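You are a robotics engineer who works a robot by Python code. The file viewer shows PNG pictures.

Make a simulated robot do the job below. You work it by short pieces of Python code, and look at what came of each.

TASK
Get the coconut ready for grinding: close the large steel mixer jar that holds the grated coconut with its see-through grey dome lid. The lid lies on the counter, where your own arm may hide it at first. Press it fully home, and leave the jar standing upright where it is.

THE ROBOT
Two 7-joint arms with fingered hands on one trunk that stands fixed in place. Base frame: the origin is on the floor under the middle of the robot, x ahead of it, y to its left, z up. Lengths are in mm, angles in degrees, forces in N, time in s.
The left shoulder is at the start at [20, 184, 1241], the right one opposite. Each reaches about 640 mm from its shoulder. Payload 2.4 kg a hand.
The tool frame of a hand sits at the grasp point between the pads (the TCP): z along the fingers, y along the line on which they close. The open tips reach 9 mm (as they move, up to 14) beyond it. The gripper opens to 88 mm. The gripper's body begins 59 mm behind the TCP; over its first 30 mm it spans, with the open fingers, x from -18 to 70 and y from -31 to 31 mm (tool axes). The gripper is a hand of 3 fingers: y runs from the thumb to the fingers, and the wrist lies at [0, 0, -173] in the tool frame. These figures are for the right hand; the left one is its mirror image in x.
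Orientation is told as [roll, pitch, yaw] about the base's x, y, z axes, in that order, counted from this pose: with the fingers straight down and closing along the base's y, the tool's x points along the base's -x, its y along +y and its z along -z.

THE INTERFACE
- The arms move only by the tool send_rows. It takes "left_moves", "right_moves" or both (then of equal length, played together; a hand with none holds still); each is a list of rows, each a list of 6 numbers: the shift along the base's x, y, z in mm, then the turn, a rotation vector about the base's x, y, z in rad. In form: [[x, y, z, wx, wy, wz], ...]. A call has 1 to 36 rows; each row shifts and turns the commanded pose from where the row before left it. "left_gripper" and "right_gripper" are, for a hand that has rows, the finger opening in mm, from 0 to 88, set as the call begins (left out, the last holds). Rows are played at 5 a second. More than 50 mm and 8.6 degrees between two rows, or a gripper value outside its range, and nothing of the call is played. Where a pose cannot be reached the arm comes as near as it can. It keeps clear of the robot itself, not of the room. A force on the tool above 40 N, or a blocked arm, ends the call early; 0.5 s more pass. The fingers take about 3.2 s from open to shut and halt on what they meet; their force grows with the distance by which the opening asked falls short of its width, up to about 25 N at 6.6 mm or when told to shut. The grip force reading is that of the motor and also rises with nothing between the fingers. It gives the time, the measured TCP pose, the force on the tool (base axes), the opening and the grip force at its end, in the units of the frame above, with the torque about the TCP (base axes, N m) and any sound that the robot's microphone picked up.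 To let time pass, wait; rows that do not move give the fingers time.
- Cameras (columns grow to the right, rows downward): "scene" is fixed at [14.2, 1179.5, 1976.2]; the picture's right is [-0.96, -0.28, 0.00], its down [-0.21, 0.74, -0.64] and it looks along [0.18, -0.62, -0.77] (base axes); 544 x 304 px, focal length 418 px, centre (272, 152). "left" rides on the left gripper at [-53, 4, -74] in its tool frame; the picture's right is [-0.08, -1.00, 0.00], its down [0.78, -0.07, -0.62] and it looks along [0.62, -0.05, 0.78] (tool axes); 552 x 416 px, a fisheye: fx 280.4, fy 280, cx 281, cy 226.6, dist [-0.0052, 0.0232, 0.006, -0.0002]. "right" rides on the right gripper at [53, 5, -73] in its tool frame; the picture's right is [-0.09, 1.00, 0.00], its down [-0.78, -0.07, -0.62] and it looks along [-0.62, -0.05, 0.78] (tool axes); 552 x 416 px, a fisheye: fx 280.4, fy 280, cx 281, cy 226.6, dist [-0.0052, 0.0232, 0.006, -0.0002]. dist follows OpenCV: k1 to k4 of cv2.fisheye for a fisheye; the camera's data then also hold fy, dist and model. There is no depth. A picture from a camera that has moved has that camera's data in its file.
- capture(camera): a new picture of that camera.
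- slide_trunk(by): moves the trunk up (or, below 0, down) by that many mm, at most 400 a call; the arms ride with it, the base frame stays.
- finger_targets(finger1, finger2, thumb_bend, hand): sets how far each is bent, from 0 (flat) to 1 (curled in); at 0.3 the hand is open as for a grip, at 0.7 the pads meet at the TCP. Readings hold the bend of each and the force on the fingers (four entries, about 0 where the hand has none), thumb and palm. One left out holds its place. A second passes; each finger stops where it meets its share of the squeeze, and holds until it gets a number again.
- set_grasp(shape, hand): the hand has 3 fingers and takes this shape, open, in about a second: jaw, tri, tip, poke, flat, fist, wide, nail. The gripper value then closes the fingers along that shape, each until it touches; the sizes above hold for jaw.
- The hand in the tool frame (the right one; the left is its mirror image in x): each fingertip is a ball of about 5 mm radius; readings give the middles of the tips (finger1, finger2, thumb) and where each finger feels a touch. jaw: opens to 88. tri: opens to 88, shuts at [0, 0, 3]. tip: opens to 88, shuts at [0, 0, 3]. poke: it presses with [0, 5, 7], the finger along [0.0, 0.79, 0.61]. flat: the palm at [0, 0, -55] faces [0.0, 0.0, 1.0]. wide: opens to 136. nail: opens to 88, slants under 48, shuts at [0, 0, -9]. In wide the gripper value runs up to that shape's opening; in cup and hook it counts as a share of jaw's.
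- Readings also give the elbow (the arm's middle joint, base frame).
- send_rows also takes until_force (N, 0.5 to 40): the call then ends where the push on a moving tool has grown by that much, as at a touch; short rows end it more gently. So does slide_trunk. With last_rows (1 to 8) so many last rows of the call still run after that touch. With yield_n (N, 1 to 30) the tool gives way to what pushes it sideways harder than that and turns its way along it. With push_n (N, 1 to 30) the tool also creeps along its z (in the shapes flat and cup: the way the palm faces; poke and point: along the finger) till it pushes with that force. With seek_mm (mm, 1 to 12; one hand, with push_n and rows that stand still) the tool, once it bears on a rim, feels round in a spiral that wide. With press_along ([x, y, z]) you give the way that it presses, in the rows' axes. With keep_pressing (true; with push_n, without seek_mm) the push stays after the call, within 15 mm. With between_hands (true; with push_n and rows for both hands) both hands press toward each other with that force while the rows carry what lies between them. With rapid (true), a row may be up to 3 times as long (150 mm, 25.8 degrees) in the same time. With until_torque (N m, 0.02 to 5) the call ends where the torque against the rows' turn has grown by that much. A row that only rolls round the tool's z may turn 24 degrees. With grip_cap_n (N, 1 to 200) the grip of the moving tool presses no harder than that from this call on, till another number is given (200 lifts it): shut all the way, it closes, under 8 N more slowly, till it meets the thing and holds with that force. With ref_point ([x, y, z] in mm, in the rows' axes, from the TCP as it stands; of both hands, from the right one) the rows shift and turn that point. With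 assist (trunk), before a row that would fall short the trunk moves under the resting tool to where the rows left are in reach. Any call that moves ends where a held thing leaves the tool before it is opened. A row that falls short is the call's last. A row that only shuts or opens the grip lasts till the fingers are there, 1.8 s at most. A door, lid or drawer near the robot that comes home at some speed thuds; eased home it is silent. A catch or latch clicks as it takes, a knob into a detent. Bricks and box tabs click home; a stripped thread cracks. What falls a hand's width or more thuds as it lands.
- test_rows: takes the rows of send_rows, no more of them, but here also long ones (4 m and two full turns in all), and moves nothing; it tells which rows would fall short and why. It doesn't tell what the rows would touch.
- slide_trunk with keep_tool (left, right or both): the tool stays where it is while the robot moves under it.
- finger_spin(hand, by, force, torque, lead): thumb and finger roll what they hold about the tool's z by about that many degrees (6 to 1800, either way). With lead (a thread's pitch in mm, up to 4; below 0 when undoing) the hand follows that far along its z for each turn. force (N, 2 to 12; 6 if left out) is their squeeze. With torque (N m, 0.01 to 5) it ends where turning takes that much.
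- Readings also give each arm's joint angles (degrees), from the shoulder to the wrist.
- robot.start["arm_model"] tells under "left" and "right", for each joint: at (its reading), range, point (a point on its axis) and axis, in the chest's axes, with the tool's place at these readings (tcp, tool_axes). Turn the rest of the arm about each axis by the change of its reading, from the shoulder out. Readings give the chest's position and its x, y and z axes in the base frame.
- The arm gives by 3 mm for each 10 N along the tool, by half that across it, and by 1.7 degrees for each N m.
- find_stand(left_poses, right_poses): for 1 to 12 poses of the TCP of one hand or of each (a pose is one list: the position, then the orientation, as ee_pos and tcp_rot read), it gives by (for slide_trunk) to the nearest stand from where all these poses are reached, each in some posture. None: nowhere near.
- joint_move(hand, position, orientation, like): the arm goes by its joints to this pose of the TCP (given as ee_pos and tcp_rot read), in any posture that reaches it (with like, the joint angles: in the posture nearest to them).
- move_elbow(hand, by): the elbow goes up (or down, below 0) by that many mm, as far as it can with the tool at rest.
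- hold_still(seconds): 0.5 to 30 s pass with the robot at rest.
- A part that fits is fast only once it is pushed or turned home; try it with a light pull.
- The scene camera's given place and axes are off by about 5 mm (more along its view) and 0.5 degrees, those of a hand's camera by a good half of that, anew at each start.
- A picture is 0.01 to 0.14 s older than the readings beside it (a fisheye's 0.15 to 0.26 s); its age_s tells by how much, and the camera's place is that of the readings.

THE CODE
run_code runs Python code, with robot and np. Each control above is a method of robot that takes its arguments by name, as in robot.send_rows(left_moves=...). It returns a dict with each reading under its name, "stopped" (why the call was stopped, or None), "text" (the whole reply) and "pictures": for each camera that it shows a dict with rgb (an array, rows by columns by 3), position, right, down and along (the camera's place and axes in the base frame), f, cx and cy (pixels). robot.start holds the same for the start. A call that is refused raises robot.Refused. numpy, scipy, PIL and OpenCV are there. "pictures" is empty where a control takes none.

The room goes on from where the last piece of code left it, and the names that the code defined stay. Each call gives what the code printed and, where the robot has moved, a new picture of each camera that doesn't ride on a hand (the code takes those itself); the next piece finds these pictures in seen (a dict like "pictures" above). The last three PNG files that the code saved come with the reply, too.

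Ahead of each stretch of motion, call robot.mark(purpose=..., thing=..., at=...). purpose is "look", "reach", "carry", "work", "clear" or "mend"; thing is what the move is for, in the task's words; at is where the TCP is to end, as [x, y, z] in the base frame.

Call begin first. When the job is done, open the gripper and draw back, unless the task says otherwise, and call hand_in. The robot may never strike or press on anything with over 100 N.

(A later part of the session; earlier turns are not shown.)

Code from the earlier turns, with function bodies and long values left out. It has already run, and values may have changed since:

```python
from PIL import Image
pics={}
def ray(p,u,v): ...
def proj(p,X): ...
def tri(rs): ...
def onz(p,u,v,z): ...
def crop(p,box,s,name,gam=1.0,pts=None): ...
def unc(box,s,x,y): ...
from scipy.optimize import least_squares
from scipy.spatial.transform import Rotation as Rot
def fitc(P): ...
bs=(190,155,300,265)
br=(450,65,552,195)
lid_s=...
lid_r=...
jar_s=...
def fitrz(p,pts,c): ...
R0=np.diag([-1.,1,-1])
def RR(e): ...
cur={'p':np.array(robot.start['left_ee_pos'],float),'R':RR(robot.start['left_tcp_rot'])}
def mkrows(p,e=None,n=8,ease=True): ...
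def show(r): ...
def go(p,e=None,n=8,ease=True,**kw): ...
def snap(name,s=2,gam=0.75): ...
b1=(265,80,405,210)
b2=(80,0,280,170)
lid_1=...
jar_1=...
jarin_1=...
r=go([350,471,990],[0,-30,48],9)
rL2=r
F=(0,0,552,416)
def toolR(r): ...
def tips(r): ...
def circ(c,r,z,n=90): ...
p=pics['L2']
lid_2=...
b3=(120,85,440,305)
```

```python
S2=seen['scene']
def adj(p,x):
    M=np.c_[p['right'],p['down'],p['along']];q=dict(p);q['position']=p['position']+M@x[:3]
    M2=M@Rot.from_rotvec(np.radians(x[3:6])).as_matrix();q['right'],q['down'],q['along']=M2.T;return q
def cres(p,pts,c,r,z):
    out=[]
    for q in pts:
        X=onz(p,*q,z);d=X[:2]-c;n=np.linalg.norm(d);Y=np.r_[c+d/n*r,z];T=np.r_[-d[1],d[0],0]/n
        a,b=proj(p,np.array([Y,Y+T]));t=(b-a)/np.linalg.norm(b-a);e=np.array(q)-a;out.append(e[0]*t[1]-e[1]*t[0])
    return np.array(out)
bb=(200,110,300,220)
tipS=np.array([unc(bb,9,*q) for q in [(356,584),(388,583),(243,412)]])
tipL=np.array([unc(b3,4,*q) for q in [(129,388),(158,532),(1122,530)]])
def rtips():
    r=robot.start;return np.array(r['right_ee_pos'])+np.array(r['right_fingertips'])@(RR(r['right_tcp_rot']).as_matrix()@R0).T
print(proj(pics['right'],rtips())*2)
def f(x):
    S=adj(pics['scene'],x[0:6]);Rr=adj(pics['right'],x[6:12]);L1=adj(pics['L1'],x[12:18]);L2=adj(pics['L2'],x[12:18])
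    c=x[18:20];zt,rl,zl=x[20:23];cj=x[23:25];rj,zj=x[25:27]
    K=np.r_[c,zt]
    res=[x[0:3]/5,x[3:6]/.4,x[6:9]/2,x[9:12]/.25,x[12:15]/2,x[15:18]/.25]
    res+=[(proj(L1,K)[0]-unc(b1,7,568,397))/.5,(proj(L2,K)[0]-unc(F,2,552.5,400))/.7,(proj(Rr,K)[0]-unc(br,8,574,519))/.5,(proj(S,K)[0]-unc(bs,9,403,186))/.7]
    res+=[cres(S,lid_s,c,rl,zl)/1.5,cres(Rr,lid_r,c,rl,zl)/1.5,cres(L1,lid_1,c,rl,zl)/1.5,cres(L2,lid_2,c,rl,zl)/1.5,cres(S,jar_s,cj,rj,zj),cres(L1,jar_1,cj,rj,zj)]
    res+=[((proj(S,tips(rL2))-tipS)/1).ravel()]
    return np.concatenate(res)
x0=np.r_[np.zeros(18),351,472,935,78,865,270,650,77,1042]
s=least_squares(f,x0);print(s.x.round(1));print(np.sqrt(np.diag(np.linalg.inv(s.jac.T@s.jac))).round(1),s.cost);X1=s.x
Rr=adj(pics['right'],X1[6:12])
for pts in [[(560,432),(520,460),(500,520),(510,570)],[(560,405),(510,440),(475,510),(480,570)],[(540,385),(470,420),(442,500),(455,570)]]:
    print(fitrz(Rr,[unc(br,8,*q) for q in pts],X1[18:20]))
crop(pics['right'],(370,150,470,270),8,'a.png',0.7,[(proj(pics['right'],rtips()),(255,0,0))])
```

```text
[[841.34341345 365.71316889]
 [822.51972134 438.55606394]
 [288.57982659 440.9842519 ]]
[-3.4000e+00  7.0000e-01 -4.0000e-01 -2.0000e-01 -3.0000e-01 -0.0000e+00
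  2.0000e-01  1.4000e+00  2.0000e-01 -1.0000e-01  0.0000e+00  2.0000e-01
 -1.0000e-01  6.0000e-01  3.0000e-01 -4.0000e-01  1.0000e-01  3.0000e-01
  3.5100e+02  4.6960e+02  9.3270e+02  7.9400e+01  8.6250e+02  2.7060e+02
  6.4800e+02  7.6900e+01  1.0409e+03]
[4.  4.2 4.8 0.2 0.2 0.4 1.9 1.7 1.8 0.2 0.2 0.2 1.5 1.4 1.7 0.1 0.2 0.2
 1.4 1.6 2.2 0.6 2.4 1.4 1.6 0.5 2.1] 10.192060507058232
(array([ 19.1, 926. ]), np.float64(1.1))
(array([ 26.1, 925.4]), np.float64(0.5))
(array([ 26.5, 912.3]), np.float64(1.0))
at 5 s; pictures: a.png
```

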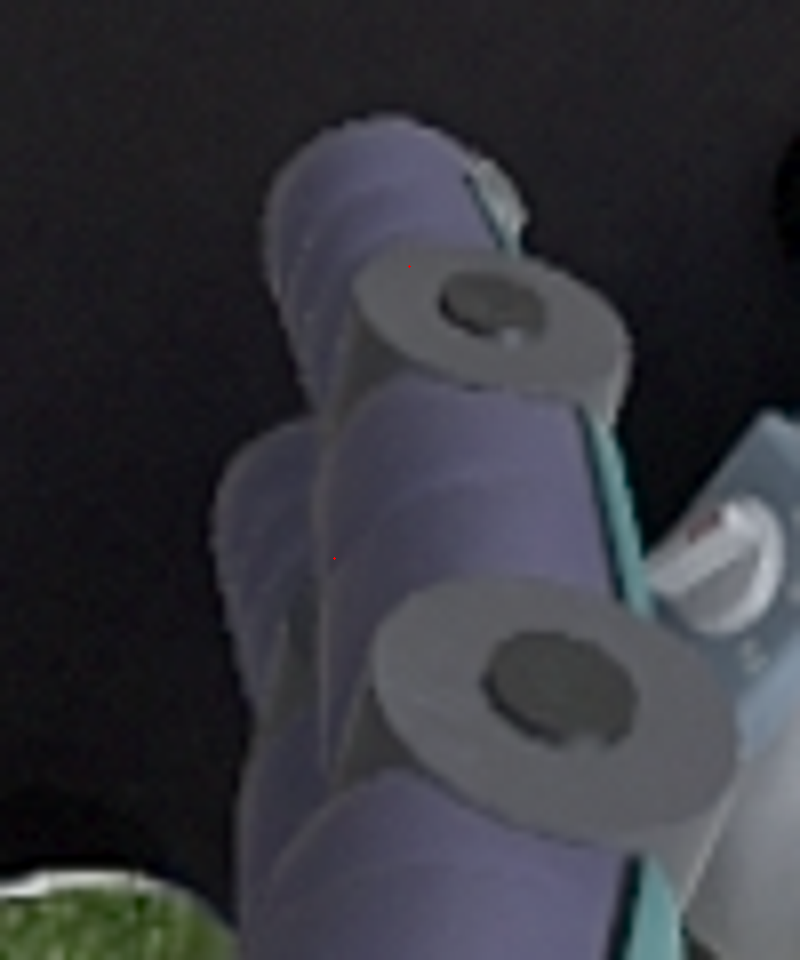

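```python
r=go([351,470.7,920.5],None,10,left_gripper=63,until_force=3)
p=snap('L3');print(tips(r))
```

```text
stopped None
t: 8.1
left_ee_pos: [348.3, 469.8, 921.6]
left_tcp_rot: [0.6, -29.9, 47.7]
left_force: [1.1, 0.4, 0.5]
left_wrist_torque: [0.04, -0.01, 0.01]
left_grip_width: 61.5
left_grasp_force: 0.1
left_shape: jaw
left_bend: [0.41, 0.41, 0.42]
left_finger forces: [0.1, 0.1, 0.1, 0.0, 0.0, 0.1]
left_fingertips: [[-7.7, 37.0, 3.0], [8.2, 36.4, 2.6], [0.2, -37.1, 2.9]]
left_joint angles: [83.0, 4.8, -55.4, 78.9, 122.7, -35.1, 28.6]
left_elbow: [250.7, 226.2, 1197.4]
left joints allow a turn about the tool's z of: [250.0, -230.0]
trunk travel left (down, up): [-454.0, 376.0]
chest position: [0.7, -0.6, 1240.6]
[[326.28076664 500.62153233 923.1736923 ]
 [317.31896441 489.87495144 915.58903016]
 [376.70286295 445.93720895 918.64964757]]
at 8 s; pictures: scene, L3.png
```

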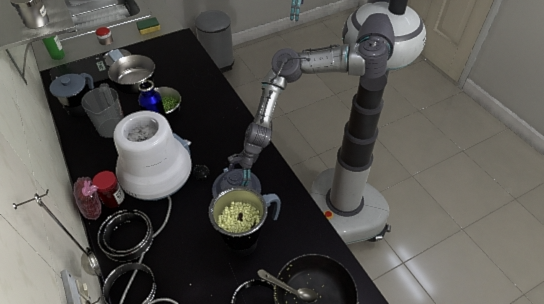

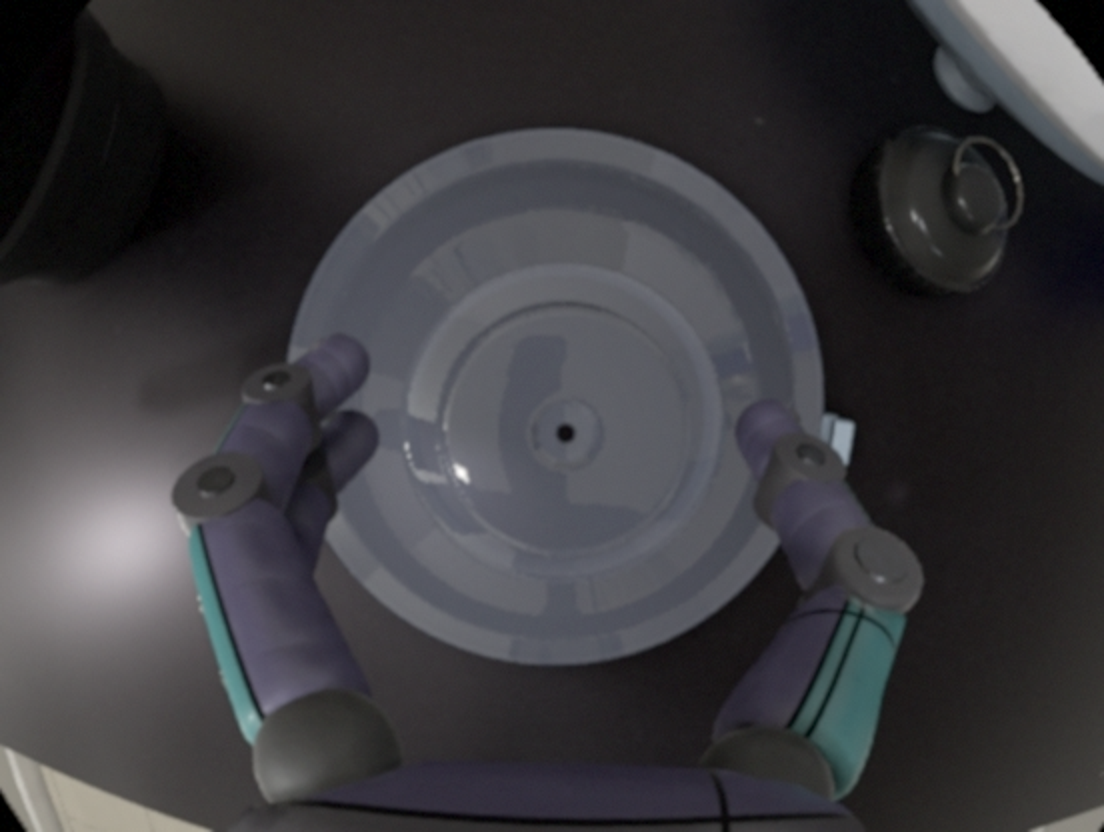

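```python
from scipy.ndimage import map_coordinates, gaussian_filter
rL3=r
def edges(p,c,r,z,w=4,n=72,sign=-1,minstep=1.5,ch=None):
    g=gaussian_filter(p['rgb'].astype(float).mean(2) if ch is None else ch,0.7);out=[]
    rs=np.arange(r-w,r+w,0.1)
    for a in np.linspace(0,2*np.pi,n,endpoint=False):
        uv=proj(p,np.c_[c[0]+rs*np.cos(a),c[1]+rs*np.sin(a),np.full(len(rs),z)])
        if uv.min()<1 or uv[:,0].max()>g.shape[1]-2 or uv[:,1].max()>g.shape[0]-2: continue
        v=map_coordinates(g,[uv[:,1],uv[:,0]],order=3);d=sign*np.gradient(v)/np.linalg.norm(uv[1]-uv[0]);i=d.argmax()
        if 2<i<len(rs)-3 and d[i]>minstep: out.append(uv[i])
    return np.array(out)
def clean(p,pts,z,tol=0.6):
    P=np.array([onz(p,*q,z) for q in pts])[:,:2];best=None;rng=np.random.default_rng(0)
    for i in range(300):
        k=rng.choice(len(P),3,replace=False);c=fitc(P[k]);m=np.abs(np.linalg.norm(P-c[:2],axis=1)-c[2])<tol
        if best is None or m.sum()>best.sum(): best=m
    return pts[best]
E={}
for n in ['L1','L2','L3']:
    q=adj(pics[n],X1[12:18]);e=clean(q,edges(q,(351,469.6),79.4,862.5,5,minstep=5),862);E[n]=e
    print(n,q['position'].round(1),len(e),[(z,fitc([onz(q,*u,z) for u in e]).tolist()) for z in (850,860,870)])
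import matplotlib;matplotlib.use('Agg');import matplotlib.pyplot as plt
out=[]
for n in ['L2','L3']:
    q=adj(pics[n],X1[12:18]);c=onz(q,*unc(F,2,*{'L2':(552.5,400),'L3':(565.5,433)}[n]),932.7)[:2];print(c)
    xs=np.arange(-35,35,0.1);X,Y=np.meshgrid(xs,xs);uv=proj(q,np.c_[c[0]+X.ravel(),c[1]+Y.ravel(),np.full(X.size,925)])
    out.append(map_coordinates(q['rgb'].astype(float).mean(2),[uv[:,1],uv[:,0]],order=3).reshape(X.shape))
o=np.hstack([np.clip((a-np.median(a))*4+128,0,255) for a in out]).astype(np.uint8);Image.fromarray(o).save('a.png')
```

```text
L1 [ 248.1  478.8 1248.7] 69 [(850, [354.3, 469.6, 81.5, 0.2]), (860, [351.6, 469.8, 79.5, 0.2]), (870, [349.0, 470.1, 77.4, 0.2])]
L2 [ 354.3  478.3 1081.4] 69 [(850, [350.9, 468.3, 83.9, 0.2]), (860, [351.0, 468.8, 80.3, 0.2]), (870, [351.2, 469.2, 76.7, 0.2])]
L3 [ 352.7  479.  1011.1] 59 [(850, [349.5, 467.8, 83.9, 0.2]), (860, [349.7, 468.5, 78.7, 0.1]), (870, [349.9, 469.2, 73.5, 0.1])]
Traceback (most recent call last):
  File "code13", line 23, in <module>
    import matplotlib;matplotlib.use('Agg');import matplotlib.pyplot as plt
    ^^^^^^^^^^^^^^^^^
ModuleNotFoundError: No module named 'matplotlib'
at 8 s; pictures: none, as the robot has not moved
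```

```python
r=robot.send_rows(left_moves=[[0.15,-0.2,-1,0,0,0]]*6,until_force=2);show(r);print(tips(r))
p=snap('L4')
```

```text
stopped stopped in row 5 (left hand): the force on the tool changed by as much as was asked; the commanded pose now lies on the row's line, as far along as the tool got
t: 9.7
left_ee_pos: [350.1, 470.3, 918.6]
left_tcp_rot: [0.6, -29.9, 47.7]
left_force: [-1.3, 1.2, 0.9]
left_wrist_torque: [0.03, 0.05, -0.02]
left_grip_width: 63.7
left_grasp_force: 0.0
left_shape: jaw
left_bend: [0.41, 0.41, 0.41]
left_finger forces: [0.0, 1.2, 0.0, 0.0, 0.0, 0.0]
left_fingertips: [[-7.7, 37.0, 3.0], [7.2, 38.1, 2.5], [0.2, -37.1, 2.9]]
left_touch: [-, [8.4, 35.4, 5.9], -]
left_joint angles: [82.6, 5.1, -55.1, 77.8, 122.2, -34.3, 29.3]
left_elbow: [247.8, 226.6, 1195.9]
left joints allow a turn about the tool's z of: [250.0, -230.0]
trunk travel left (down, up): [-454.0, 376.0]
chest position: [0.5, -0.8, 1240.5]
stopped in row 5 (left hand): the force on the tool changed by as much as was asked; the commanded pose now lies on the row's line, as far along as the tool got
[[328.08076664 501.12153233 920.1736923 ]
 [318.40634799 492.11605777 913.18963534]
 [378.50286295 446.43720895 915.64964757]]
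at 10 s; pictures: scene, L4.png
```

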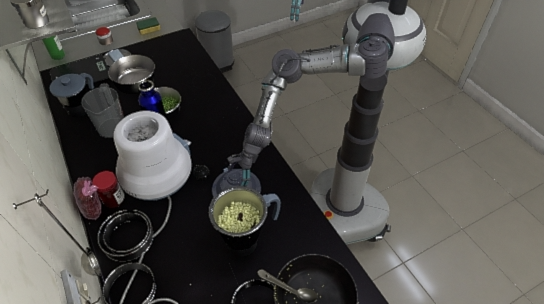

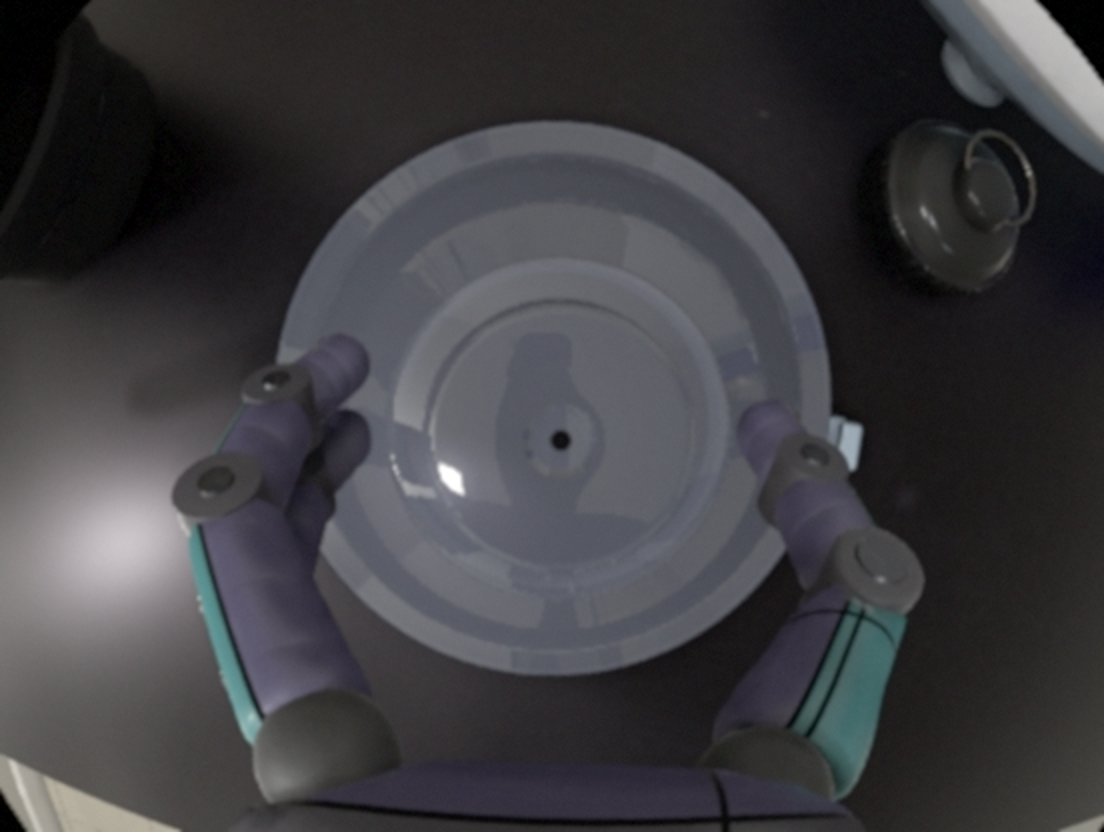

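```python
r=robot.send_rows(left_moves=[[-0.7,-0.8,2.5,0,0,0]]+[[0]*6]*7,left_gripper=40);show(r);print(tips(r))
p=snap('L5');rL5=r
```

```text
stopped None
t: 11.5
left_ee_pos: [350.3, 469.8, 920.3]
left_tcp_rot: [0.5, -30.0, 47.9]
left_force: [-1.2, 0.7, 2.9]
left_mean force: [-0.66, 0.48, 1.69]
left_wrist_torque: [-0.01, 0.01, -0.04]
left_grip_width: 52.1
left_grasp_force: 5.2
left_shape: jaw
left_bend: [0.49, 0.44, 0.47]
left_finger forces: [2.1, 2.3, 0.0, 0.1, 3.2, 0.0]
left_fingertips: [[-8.1, 28.7, 3.8], [7.8, 33.8, 3.2], [-0.1, -31.3, 1.9]]
left_touch: [[-7.3, 25.3, 3.3], [10.4, 33.7, 7.8], [2.1, -28.9, 4.8]]
left_joint angles: [83.1, 5.0, -55.2, 78.5, 122.3, -34.7, 28.9]
left_elbow: [254.6, 223.8, 1198.5]
left joints allow a turn about the tool's z of: [250.0, -230.0]
trunk travel left (down, up): [-454.0, 376.0]
chest position: [0.4, -0.7, 1240.6]
[[334.87421955 495.58434555 921.27612619]
 [321.64648958 488.54392375 913.8842644 ]
 [374.2971593  449.69800085 918.46806772]]
at 12 s; pictures: scene, L5.png
```

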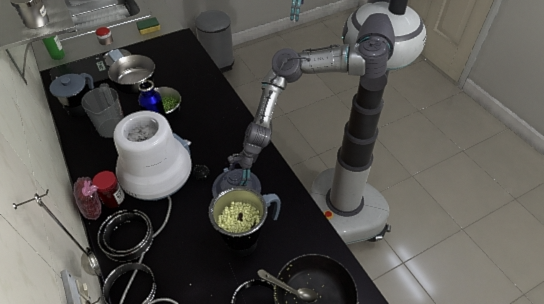

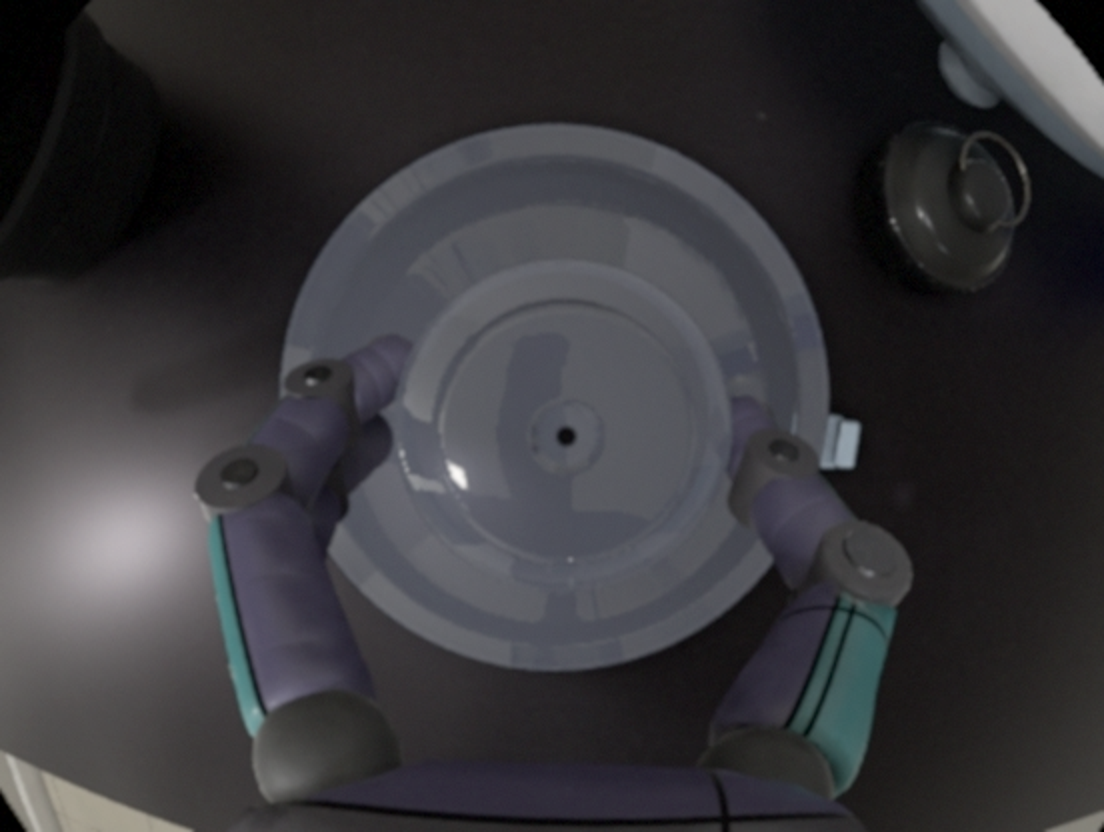

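```python
r=robot.send_rows(left_moves=[[0,0,1.0,0,0,0]]+[[0]*6]*4,left_gripper=0);show(r);print(tips(r))
p=snap('L6');rL6=r
```

```text
stopped None
t: 13.0
left_ee_pos: [349.2, 470.3, 922.3]
left_tcp_rot: [0.8, -29.8, 47.8]
left_force: [0.4, 1.1, 0.3]
left_mean force: [0.32, -0.34, 0.43]
left_wrist_torque: [0.06, 0.11, 0.01]
left_grip_width: 48.1
left_grasp_force: 14.7
left_shape: jaw
left_bend: [0.5, 0.45, 0.49]
left_finger forces: [6.4, 5.7, 0.1, 0.1, 11.8, 0.0]
left_fingertips: [[-8.3, 27.0, 4.6], [8.3, 33.0, 3.0], [-0.6, -29.2, 2.7]]
left_touch: [[-7.4, 23.5, 3.0], [9.8, 32.8, 8.2], [0.7, -27.4, 0.2]]
left_joint angles: [83.3, 4.9, -55.2, 78.6, 122.0, -34.6, 29.1]
left_elbow: [254.6, 223.8, 1198.5]
left joints allow a turn about the tool's z of: [250.0, -230.0]
trunk travel left (down, up): [-454.0, 376.0]
chest position: [0.7, -0.8, 1240.6]
[[335.4002943  495.36802536 922.76068113]
 [320.73433895 488.0918877  915.97189815]
 [372.1885433  452.24273413 919.90166182]]
at 13 s; pictures: scene, L6.png
```

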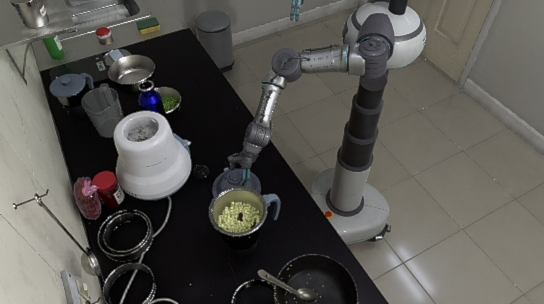

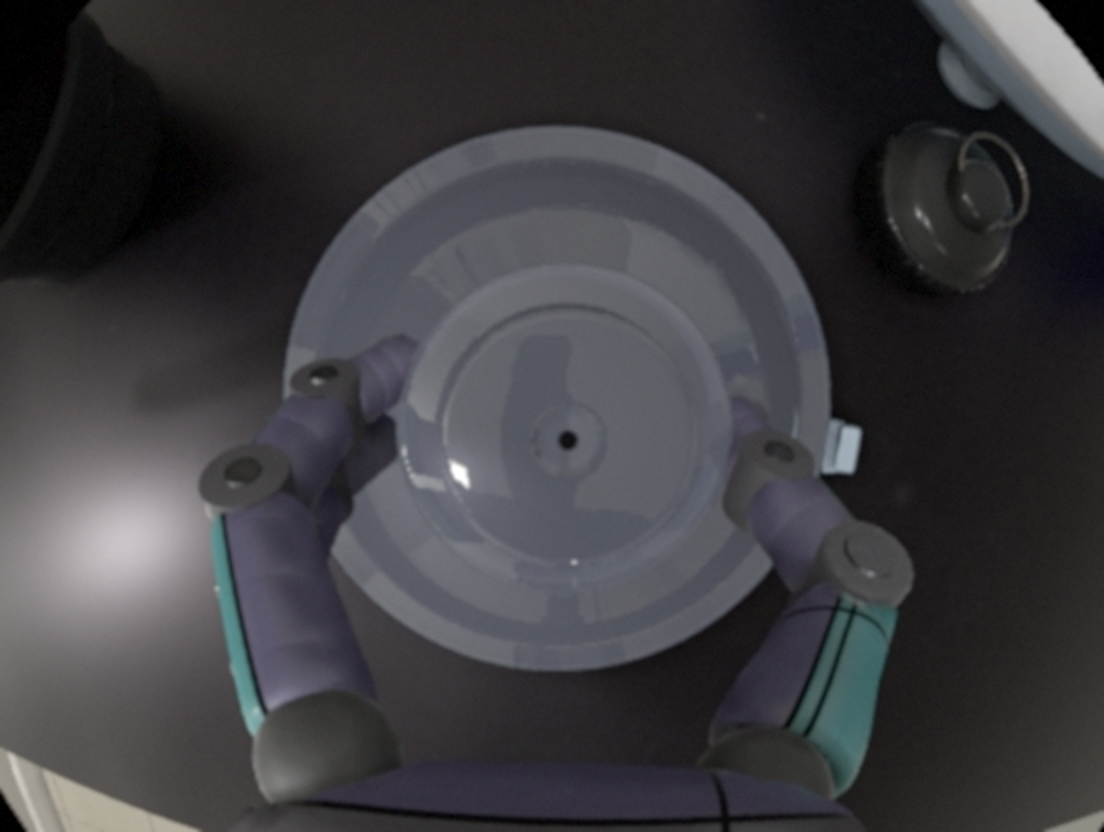

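```python
robot.mark(purpose='carry',thing='see-through grey dome lid',at=[270,648,1100])
cur['p']=np.array([351,469.5,921.0])
r=go([351,469.5,965],None,6)
p=snap('L7');rL7=r
```

```text
stopped None
t: 14.6
left_ee_pos: [350.0, 469.1, 965.2]
left_tcp_rot: [0.6, -29.9, 47.8]
left_force: [0.7, -0.6, -1.0]
left_wrist_torque: [0.0, -0.01, -0.01]
left_grip_width: 44.4
left_grasp_force: 25.2
left_shape: jaw
left_bend: [0.5, 0.48, 0.5]
left_finger forces: [12.9, 9.9, 0.0, 0.1, 22.4, 0.1]
left_fingertips: [[-8.3, 27.0, 4.6], [7.3, 29.6, 3.3], [0.4, -28.5, 2.2]]
left_touch: [[-6.5, 25.4, 2.3], [9.7, 27.0, 5.8], [1.3, -27.1, 2.7]]
left_joint angles: [91.4, 3.0, -57.3, 85.8, 116.5, -37.2, 29.3]
left_elbow: [260.2, 219.6, 1236.2]
left joints allow a turn about the tool's z of: [250.0, -230.0]
trunk travel left (down, up): [-454.0, 376.0]
chest position: [0.7, -0.6, 1240.5]
at 15 s; pictures: scene, L7.png
```

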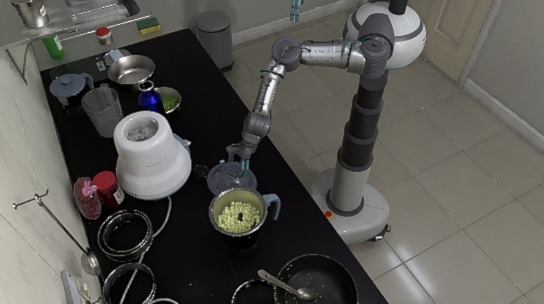

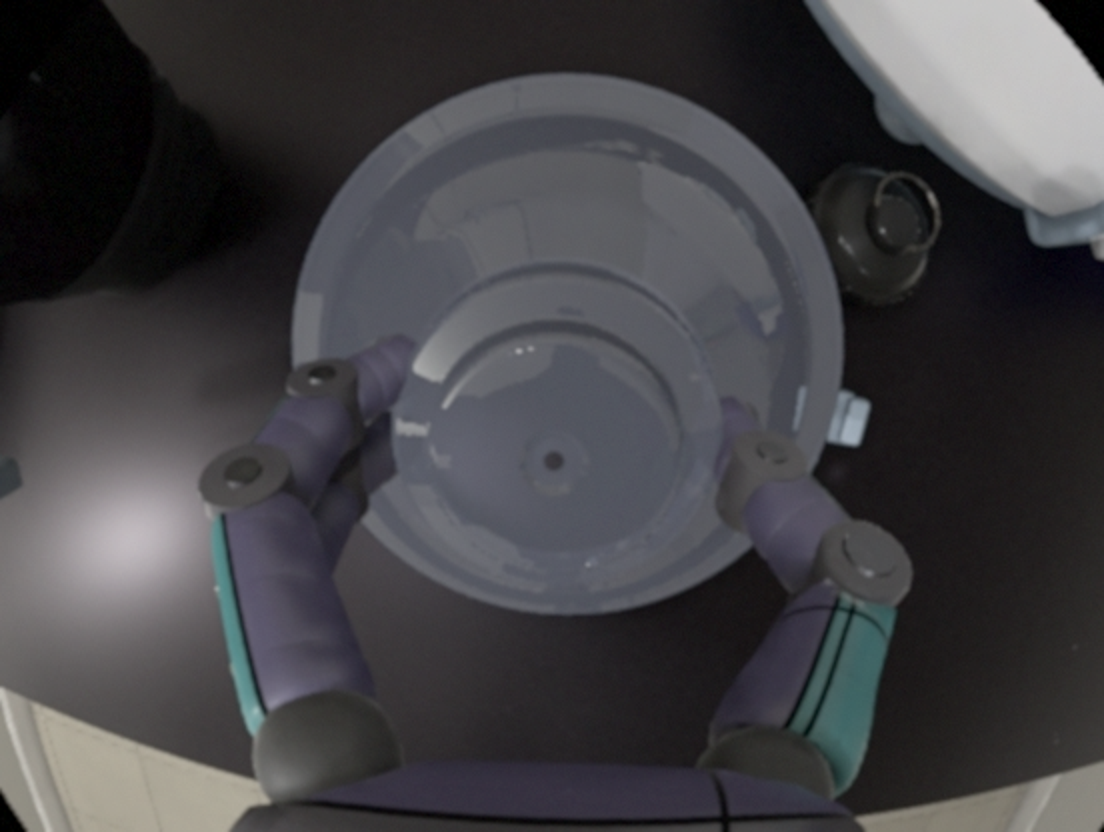

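```python
CAL=X1[12:18]
def edges3(p,C,Rm,r,w=4,n=90,sign=-1,minstep=4):
    g=gaussian_filter(p['rgb'].astype(float).mean(2),0.7);out=[];rs=np.arange(r-w,r+w,0.1)
    for a in np.linspace(0,2*np.pi,n,endpoint=False):
        uv=proj(p,C+np.c_[rs*np.cos(a),rs*np.sin(a),0*rs]@Rm.T)
        if uv.min()<1 or uv[:,0].max()>g.shape[1]-2 or uv[:,1].max()>g.shape[0]-2: continue
        v=map_coordinates(g,[uv[:,1],uv[:,0]],order=3);d=sign*np.gradient(v)/np.linalg.norm(uv[1]-uv[0]);i=d.argmax()
        if 2<i<len(rs)-3 and d[i]>minstep: out.append(uv[i])
    return np.array(out)
RL,HL=79.6,72.
def lidpose(p,pts,hole,C0):
    D=np.array([ray(p,*q)[1] for q in pts]);o=p['position']
    def f(x):
        n=np.r_[x[3:5],1];n/=np.linalg.norm(n);C=x[:3]
        X=o+D*(((C-o)@n)/(D@n))[:,None]
        return np.r_[np.linalg.norm(X-C,axis=1)-RL,(proj(p,C+HL*n)[0]-hole)*0.5]
    s=least_squares(f,np.r_[C0,0,0]);s=least_squares(f,s.x,loss='cauchy',f_scale=.3);n=np.r_[s.x[3:5],1];n/=np.linalg.norm(n)
    return s.x[:3],n
def lidfit(name,pts2,hole2,r):
    p=adj(pics[name],CAL);h=np.array(unc(F,2,*hole2));C,n=lidpose(p,[unc(F,2,*q) for q in pts2],h,np.array(r['left_ee_pos'])-[0,0,60])
    Rm=Rot.align_vectors([n],[[0,0,1]])[0].as_matrix()
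    e=edges3(p,C,Rm,RL,2.5);C,n=lidpose(p,e,h,C)
    T=toolR(r);print(name,len(e),'C',C.round(1),'n',n.round(3),'tilt',np.degrees(np.arccos(n[2])).round(1),'in tool',(T.T@(C-r['left_ee_pos'])).round(1),(T.T@n).round(3),'lean if level',np.degrees(np.arccos(-(T.T@n)[2])).round(1))
    return C,n
lidfit('L3',[(555,128),(823,385),(555,664),(290,350),(740,200)],(565.5,433),rL3)
lidfit('L5',[(555,123),(829,385),(555,671),(285,350),(745,195)],(566,436),rL5)
lidfit('L6',[(555,125),(830,385),(555,671),(287,350),(745,197)],(568,440),rL6)
C7,n7=lidfit('L7',[(567,72),(843,345),(567,615),(292,340),(765,152)],(554,461),rL7)
for pitch in [-22,-24,-25,-26,-27,-28,-30]:
    print(pitch,robot.find_stand(left_poses=[[270,648,1105,0,pitch,62]])['text'])
crop(seen['scene'],(195,130,285,230),10,'b.png',0.7)
```

```text
L3 74 C [349.6 468.7 858.3] n [-0.002  0.009  1.   ] tilt 0.5 in tool [31.5 -2.3 54.9] [-0.503  0.016 -0.864] lean if level 30.2
L5 75 C [350.5 468.7 863.1] n [-0.002  0.009  1.   ] tilt 0.5 in tool [29.2 -1.3 49.2] [-0.505  0.015 -0.863] lean if level 30.3
L6 76 C [351.9 467.8 861.7] n [-0.005  0.008  1.   ] tilt 0.6 in tool [30.2 -4.5 52.5] [-0.5    0.021 -0.866] lean if level 30.0
L7 74 C [360.5 473.5 904.3] n [-0.164 -0.109  0.98 ] tilt 11.4 in tool [21.4 -5.5 57.9] [-0.323  0.058 -0.945] lean if level 19.2
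-22 by: None
-24 by: None
-25 by: None
-26 by: None
-27 by: None
-28 by: None
-30 by: None
at 15 s; pictures: scene, b.png
```

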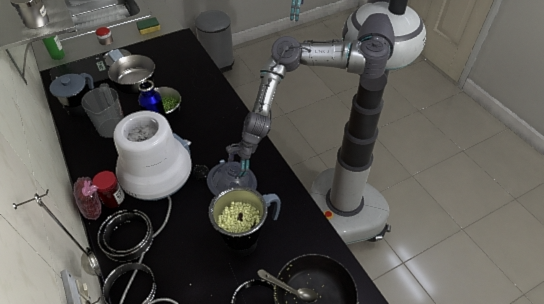

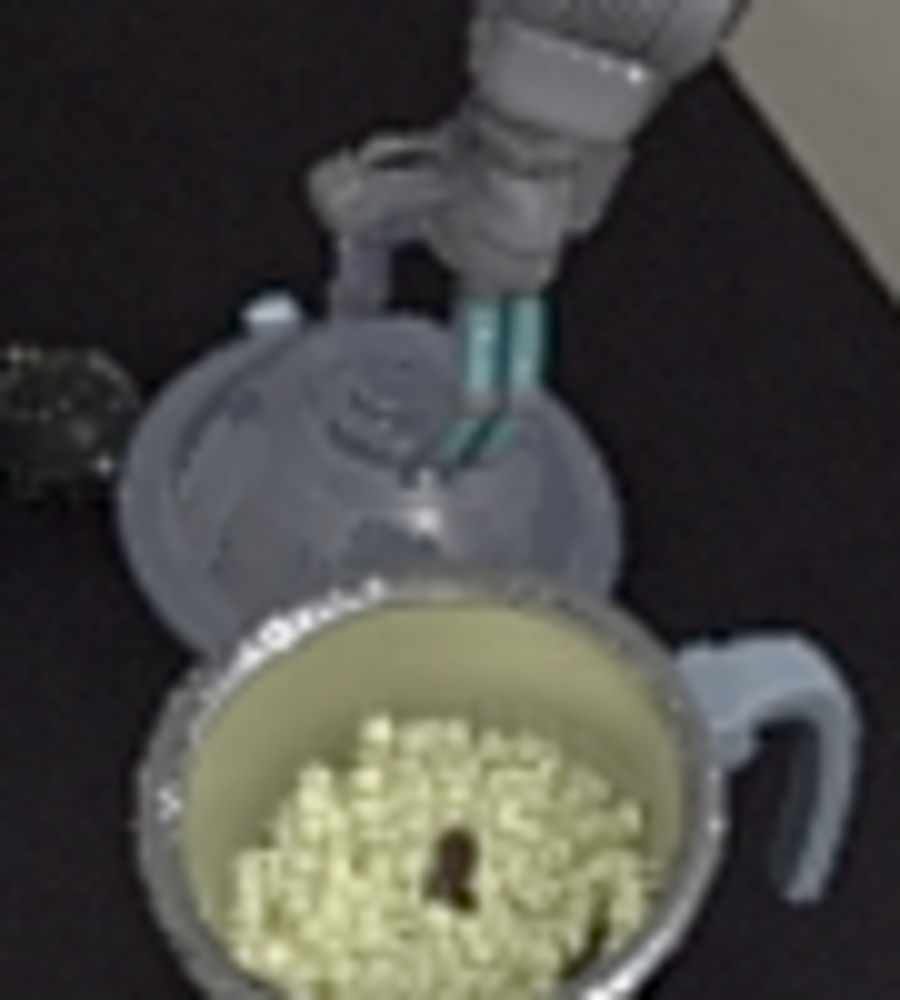

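```python
for pitch in [-19,-22,-24,-26,-28,-30,-33]:
    w=(RR([0,pitch,62])*cur['R'].inv()).as_rotvec()
    t=robot.test_rows(left_moves=[[0,0,175,0,0,0],[-80,178,0]+list(map(float,w)),[0,0,-40,0,0,0]])
    print(pitch,t['text'])
```

```text
-19 left hand would fall short: row 2, 3 (row 2: the arm is stretched; short by 12.0 mm and 1.0 degrees; no clear posture reaches the last pose from here; it does with the tool turned by [13.0, -7.0, 0.0] degrees about the base axes; with assist the robot looks for a place from which the rows are in reach)
left fingertips at the last pose, as now bent (base frame): [[249.0, 668.0, 1100.0], [240.0, 655.0, 1095.0], [295.0, 634.0, 1099.0]]
-22 every row is in reach
left fingertips at the last pose, as now bent (base frame): [[249.0, 668.0, 1100.0], [241.0, 655.0, 1095.0], [295.0, 634.0, 1099.0]]
-24 every row is in reach
left fingertips at the last pose, as now bent (base frame): [[249.0, 668.0, 1100.0], [241.0, 655.0, 1095.0], [295.0, 634.0, 1099.0]]
-26 every row is in reach
left fingertips at the last pose, as now bent (base frame): [[249.0, 668.0, 1101.0], [241.0, 655.0, 1095.0], [295.0, 634.0, 1099.0]]
-28 every row is in reach
left fingertips at the last pose, as now bent (base frame): [[249.0, 668.0, 1101.0], [241.0, 656.0, 1094.0], [295.0, 634.0, 1099.0]]
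-30 every row is in reach
left fingertips at the last pose, as now bent (base frame): [[249.0, 668.0, 1101.0], [241.0, 656.0, 1094.0], [295.0, 634.0, 1099.0]]
-33 every row is in reach
left fingertips at the last pose, as now bent (base frame): [[249.0, 668.0, 1102.0], [241.0, 656.0, 1094.0], [295.0, 634.0, 1099.0]]
at 15 s; pictures: scene
```

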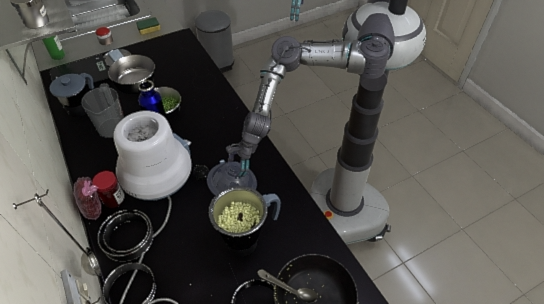

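```python
T=toolR(rL7);nt=T.T@(n7-np.array([-0.002,0.009,0]));nt/=np.linalg.norm(nt);Ct=T.T@(C7-rL7['left_ee_pos'])
for roll in [-3,0,2,3,4]:
    T2=RR([roll,-24,61]).as_matrix()@R0;print(roll,RR([0,0,-61]).apply(T2@nt).round(3),(T2@Ct).round(1))
def gopath(ctrl,e,n,**kw):
    from scipy.special import comb
    P=np.array([cur['p']]+ctrl,float);m=len(P)-1;t=np.linspace(0,1,n+1);s=0.4*t+0.6*(3*t**2-2*t**3)
    B=np.array([comb(m,k)*s**k*(1-s)**(m-k) for k in range(m+1)]).T@P
    w=(RR(e)*cur['R'].inv()).as_rotvec()
    rows=[list(map(float,np.r_[B[i+1]-B[i],w*(s[i+1]-s[i])])) for i in range(n)]
    r=robot.send_rows(left_moves=rows,**kw);cur['p']=P[-1];cur['R']=RR(e);show(r);return r
from scipy.optimize import brentq
roll=brentq(lambda a:RR([0,0,-61]).apply(RR([a,-24,61]).as_matrix()@R0@nt)[1],-10,10)-0.6
print(roll)
r=gopath([[353,465,1100],[350,470,1160],[310,562,1152]],[roll,-24,61],14)
p=snap('L8');rL8=r
```

```text
-3 [-0.093  0.1    0.991] [  9.3  -0.8 -61.3]
0 [-0.094  0.051  0.994] [  6.7   0.8 -61.6]
2 [-0.095  0.018  0.995] [  5.    1.8 -61.8]
3 [-0.095  0.001  0.996] [  4.1   2.4 -61.8]
4 [-0.095 -0.015  0.995] [  3.2   2.9 -61.8]
2.4762921565621148
stopped None
t: 17.8
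left_ee_pos: [308.4, 560.8, 1154.1]
left_tcp_rot: [2.9, -24.2, 60.7]
left_force: [0.6, 0.2, -1.2]
left_wrist_torque: [0.0, -0.03, -0.01]
left_grip_width: 44.4
left_grasp_force: 25.4
left_shape: jaw
left_bend: [0.5, 0.49, 0.5]
left_finger forces: [13.1, 10.0, 0.0, 0.1, 23.0, 0.0]
left_fingertips: [[-8.3, 27.0, 4.6], [7.3, 29.6, 3.3], [0.4, -28.5, 2.2]]
left_touch: [[-6.8, 24.7, 3.5], [8.8, 28.6, 5.0], [1.3, -27.6, 3.5]]
left_joint angles: [111.5, 17.0, -82.2, 67.8, 72.5, -61.8, 67.1]
left_elbow: [228.8, 280.3, 1320.4]
left joints allow a turn about the tool's z of: [300.0, -100.0]
trunk travel left (down, up): [-454.0, 376.0]
chest position: [0.6, -0.4, 1240.8]
at 18 s; pictures: scene, L8.png
```

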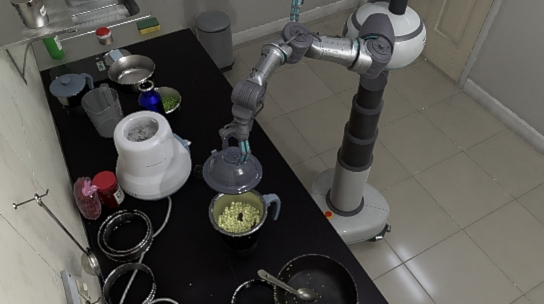

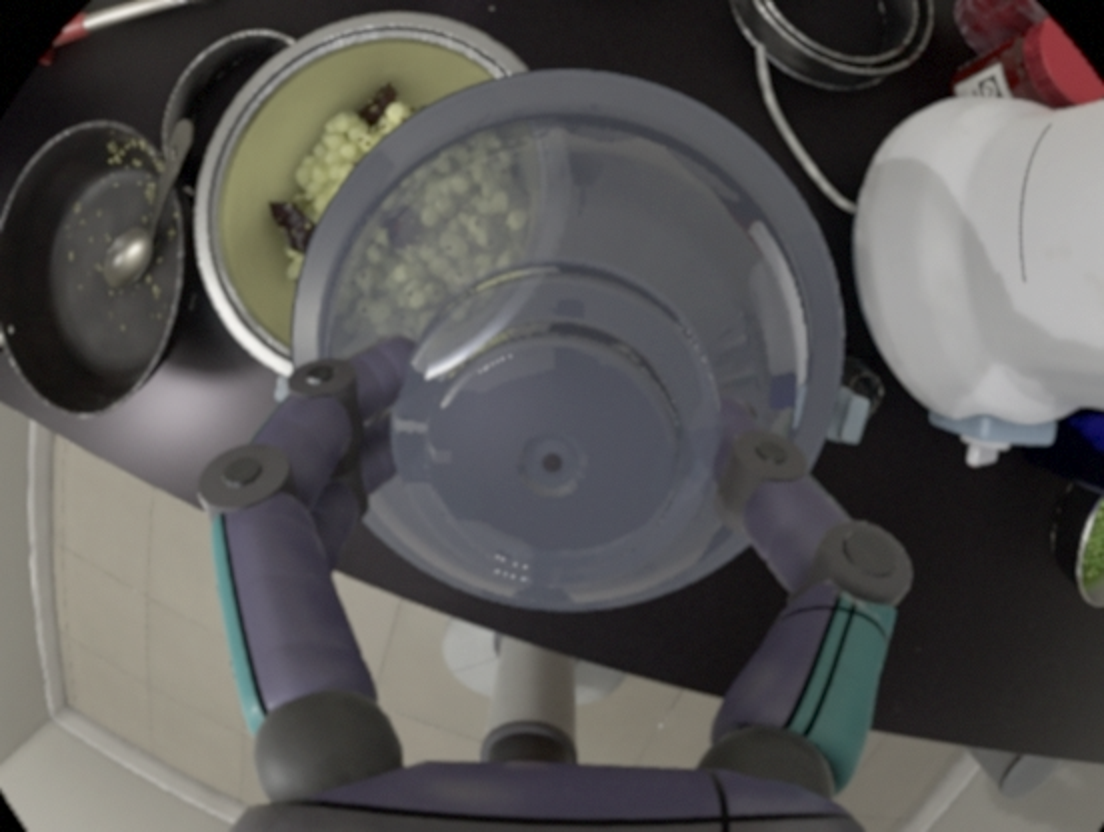

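```python
C8,n8=lidfit('L8',[(567,69),(845,345),(567,612),(293,340),(767,150)],(552.5,463),rL8)
EJ={}
for n in ['L1','L8']:
    q=adj(pics[n],CAL);e=clean(q,edges(q,(270.6,648),77,1041,5,120,minstep=10),1041);EJ[n]=e
    print(n,q['position'].round(1),len(e),[(z,fitc([onz(q,*u,z) for u in e]).tolist()) for z in (1035,1040,1045)])
S8=seen['scene'];q=adj(S8,X1[:6]);Rm=Rot.align_vectors([n8],[[0,0,1]])[0].as_matrix()
crop(S8,(190,130,290,245),9,'b.png',0.7,[(proj(q,C8+circ((0,0),RL,0,60)@Rm.T),(255,0,0)),(proj(q,circ((270.6,648),77,1041,60)),(0,255,0))])
q=adj(pics['L8'],CAL)
crop(q,(80,0,330,220),5,'a.png',0.8,[(proj(q,circ((270.6,648),77,1041,60)),(0,255,0))])
```

```text
L8 65 C [ 310.7  565.8 1092.1] n [-0.063 -0.088  0.994] tilt 6.2 in tool [20.5 -2.5 58.7] [-0.309  0.06  -0.949] lean if level 18.4
L1 [ 248.1  478.8 1248.7] 69 [(1035, [271.5, 653.8, 79.1, 0.3]), (1040, [271.0, 649.7, 77.2, 0.3]), (1045, [270.4, 645.6, 75.4, 0.3])]
L8 [ 316.4  578.2 1241.8] 41 [(1035, [265.0, 655.4, 78.8, 0.2]), (1040, [266.2, 653.5, 76.9, 0.2]), (1045, [267.5, 651.6, 75.0, 0.2])]
at 18 s; pictures: b.png, a.png
```

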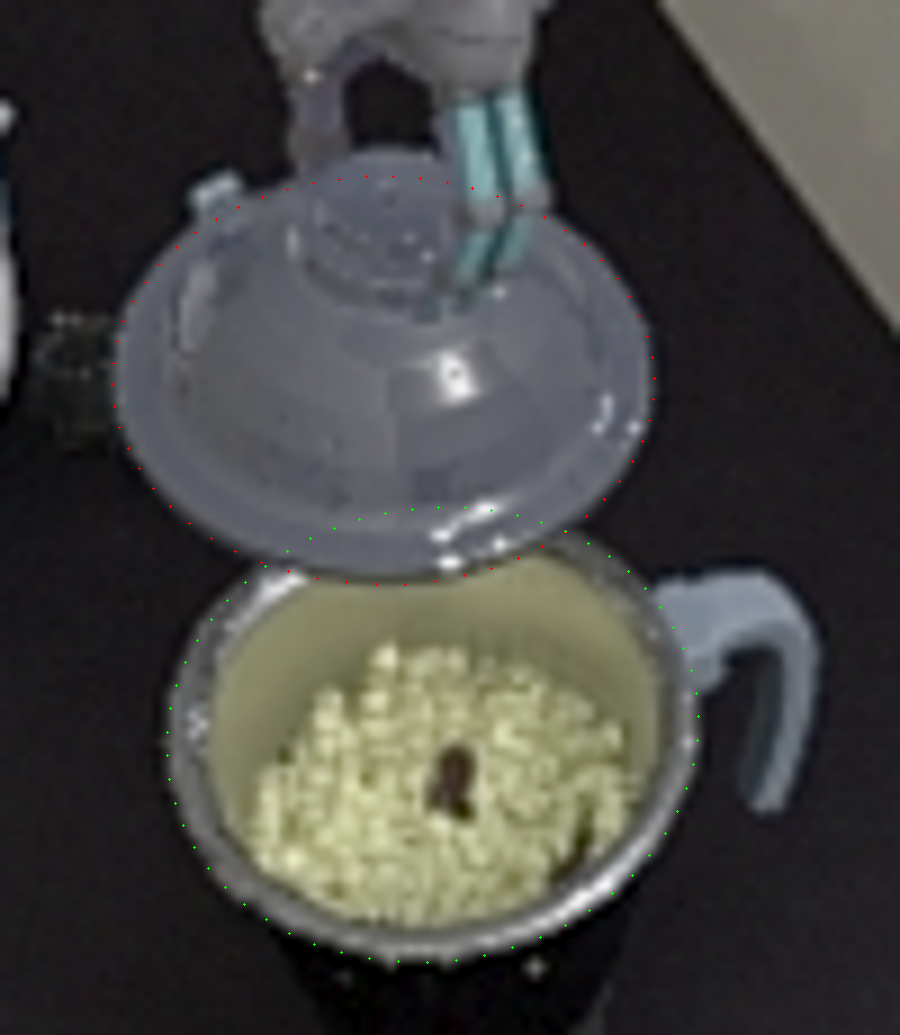

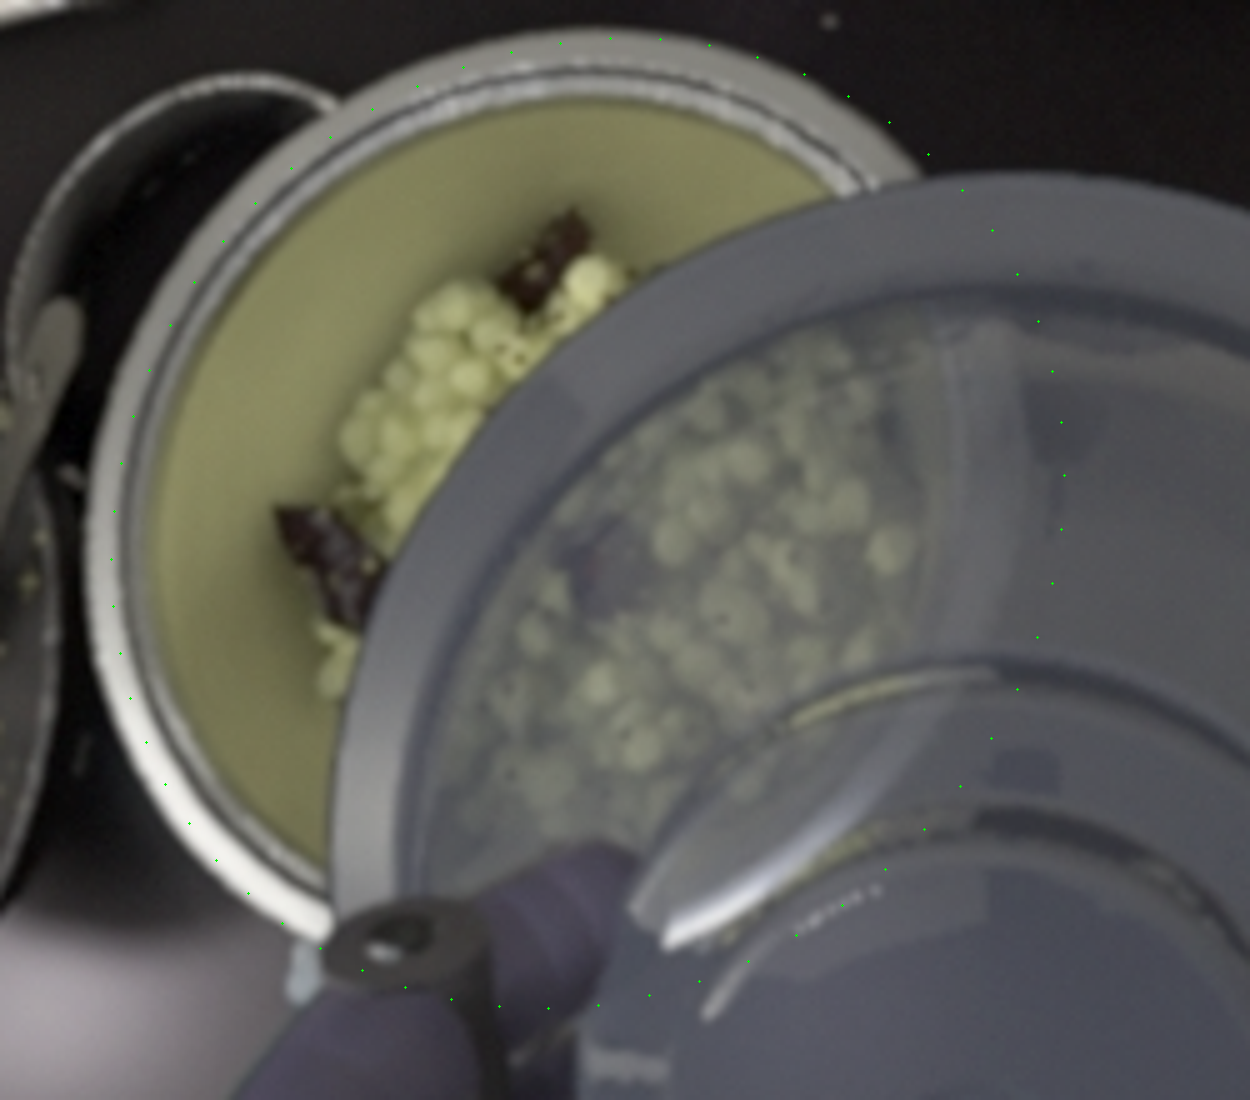

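```python
r=go([266,647,1137],[roll,-24.5,61],7)
p=snap('L9');rL9=r
crop(p,(130,20,440,320),4,'a.png',1.0)
```

```text
stopped None
t: 19.7
left_ee_pos: [267.0, 646.3, 1137.8]
left_tcp_rot: [2.8, -24.3, 60.7]
left_force: [0.0, 0.4, -1.6]
left_wrist_torque: [-0.03, -0.04, 0.03]
left_grip_width: 44.4
left_grasp_force: 24.6
left_shape: jaw
left_bend: [0.5, 0.49, 0.5]
left_finger forces: [13.1, 10.0, 0.1, 0.0, 23.0, 0.0]
left_fingertips: [[-8.3, 27.0, 4.6], [7.3, 29.6, 3.3], [0.4, -28.5, 2.2]]
left_touch: [[-7.0, 25.0, 3.6], [9.3, 28.5, 5.7], [0.3, -27.7, 3.3]]
left_joint angles: [108.7, 44.3, -81.4, 34.1, 69.1, -65.2, 73.2]
left_elbow: [165.4, 370.2, 1288.2]
left joints allow a turn about the tool's z of: [250.0, -100.0]
trunk travel left (down, up): [-454.0, 376.0]
chest position: [0.8, -0.7, 1240.8]
at 20 s; pictures: scene, L9.png, a.png
```

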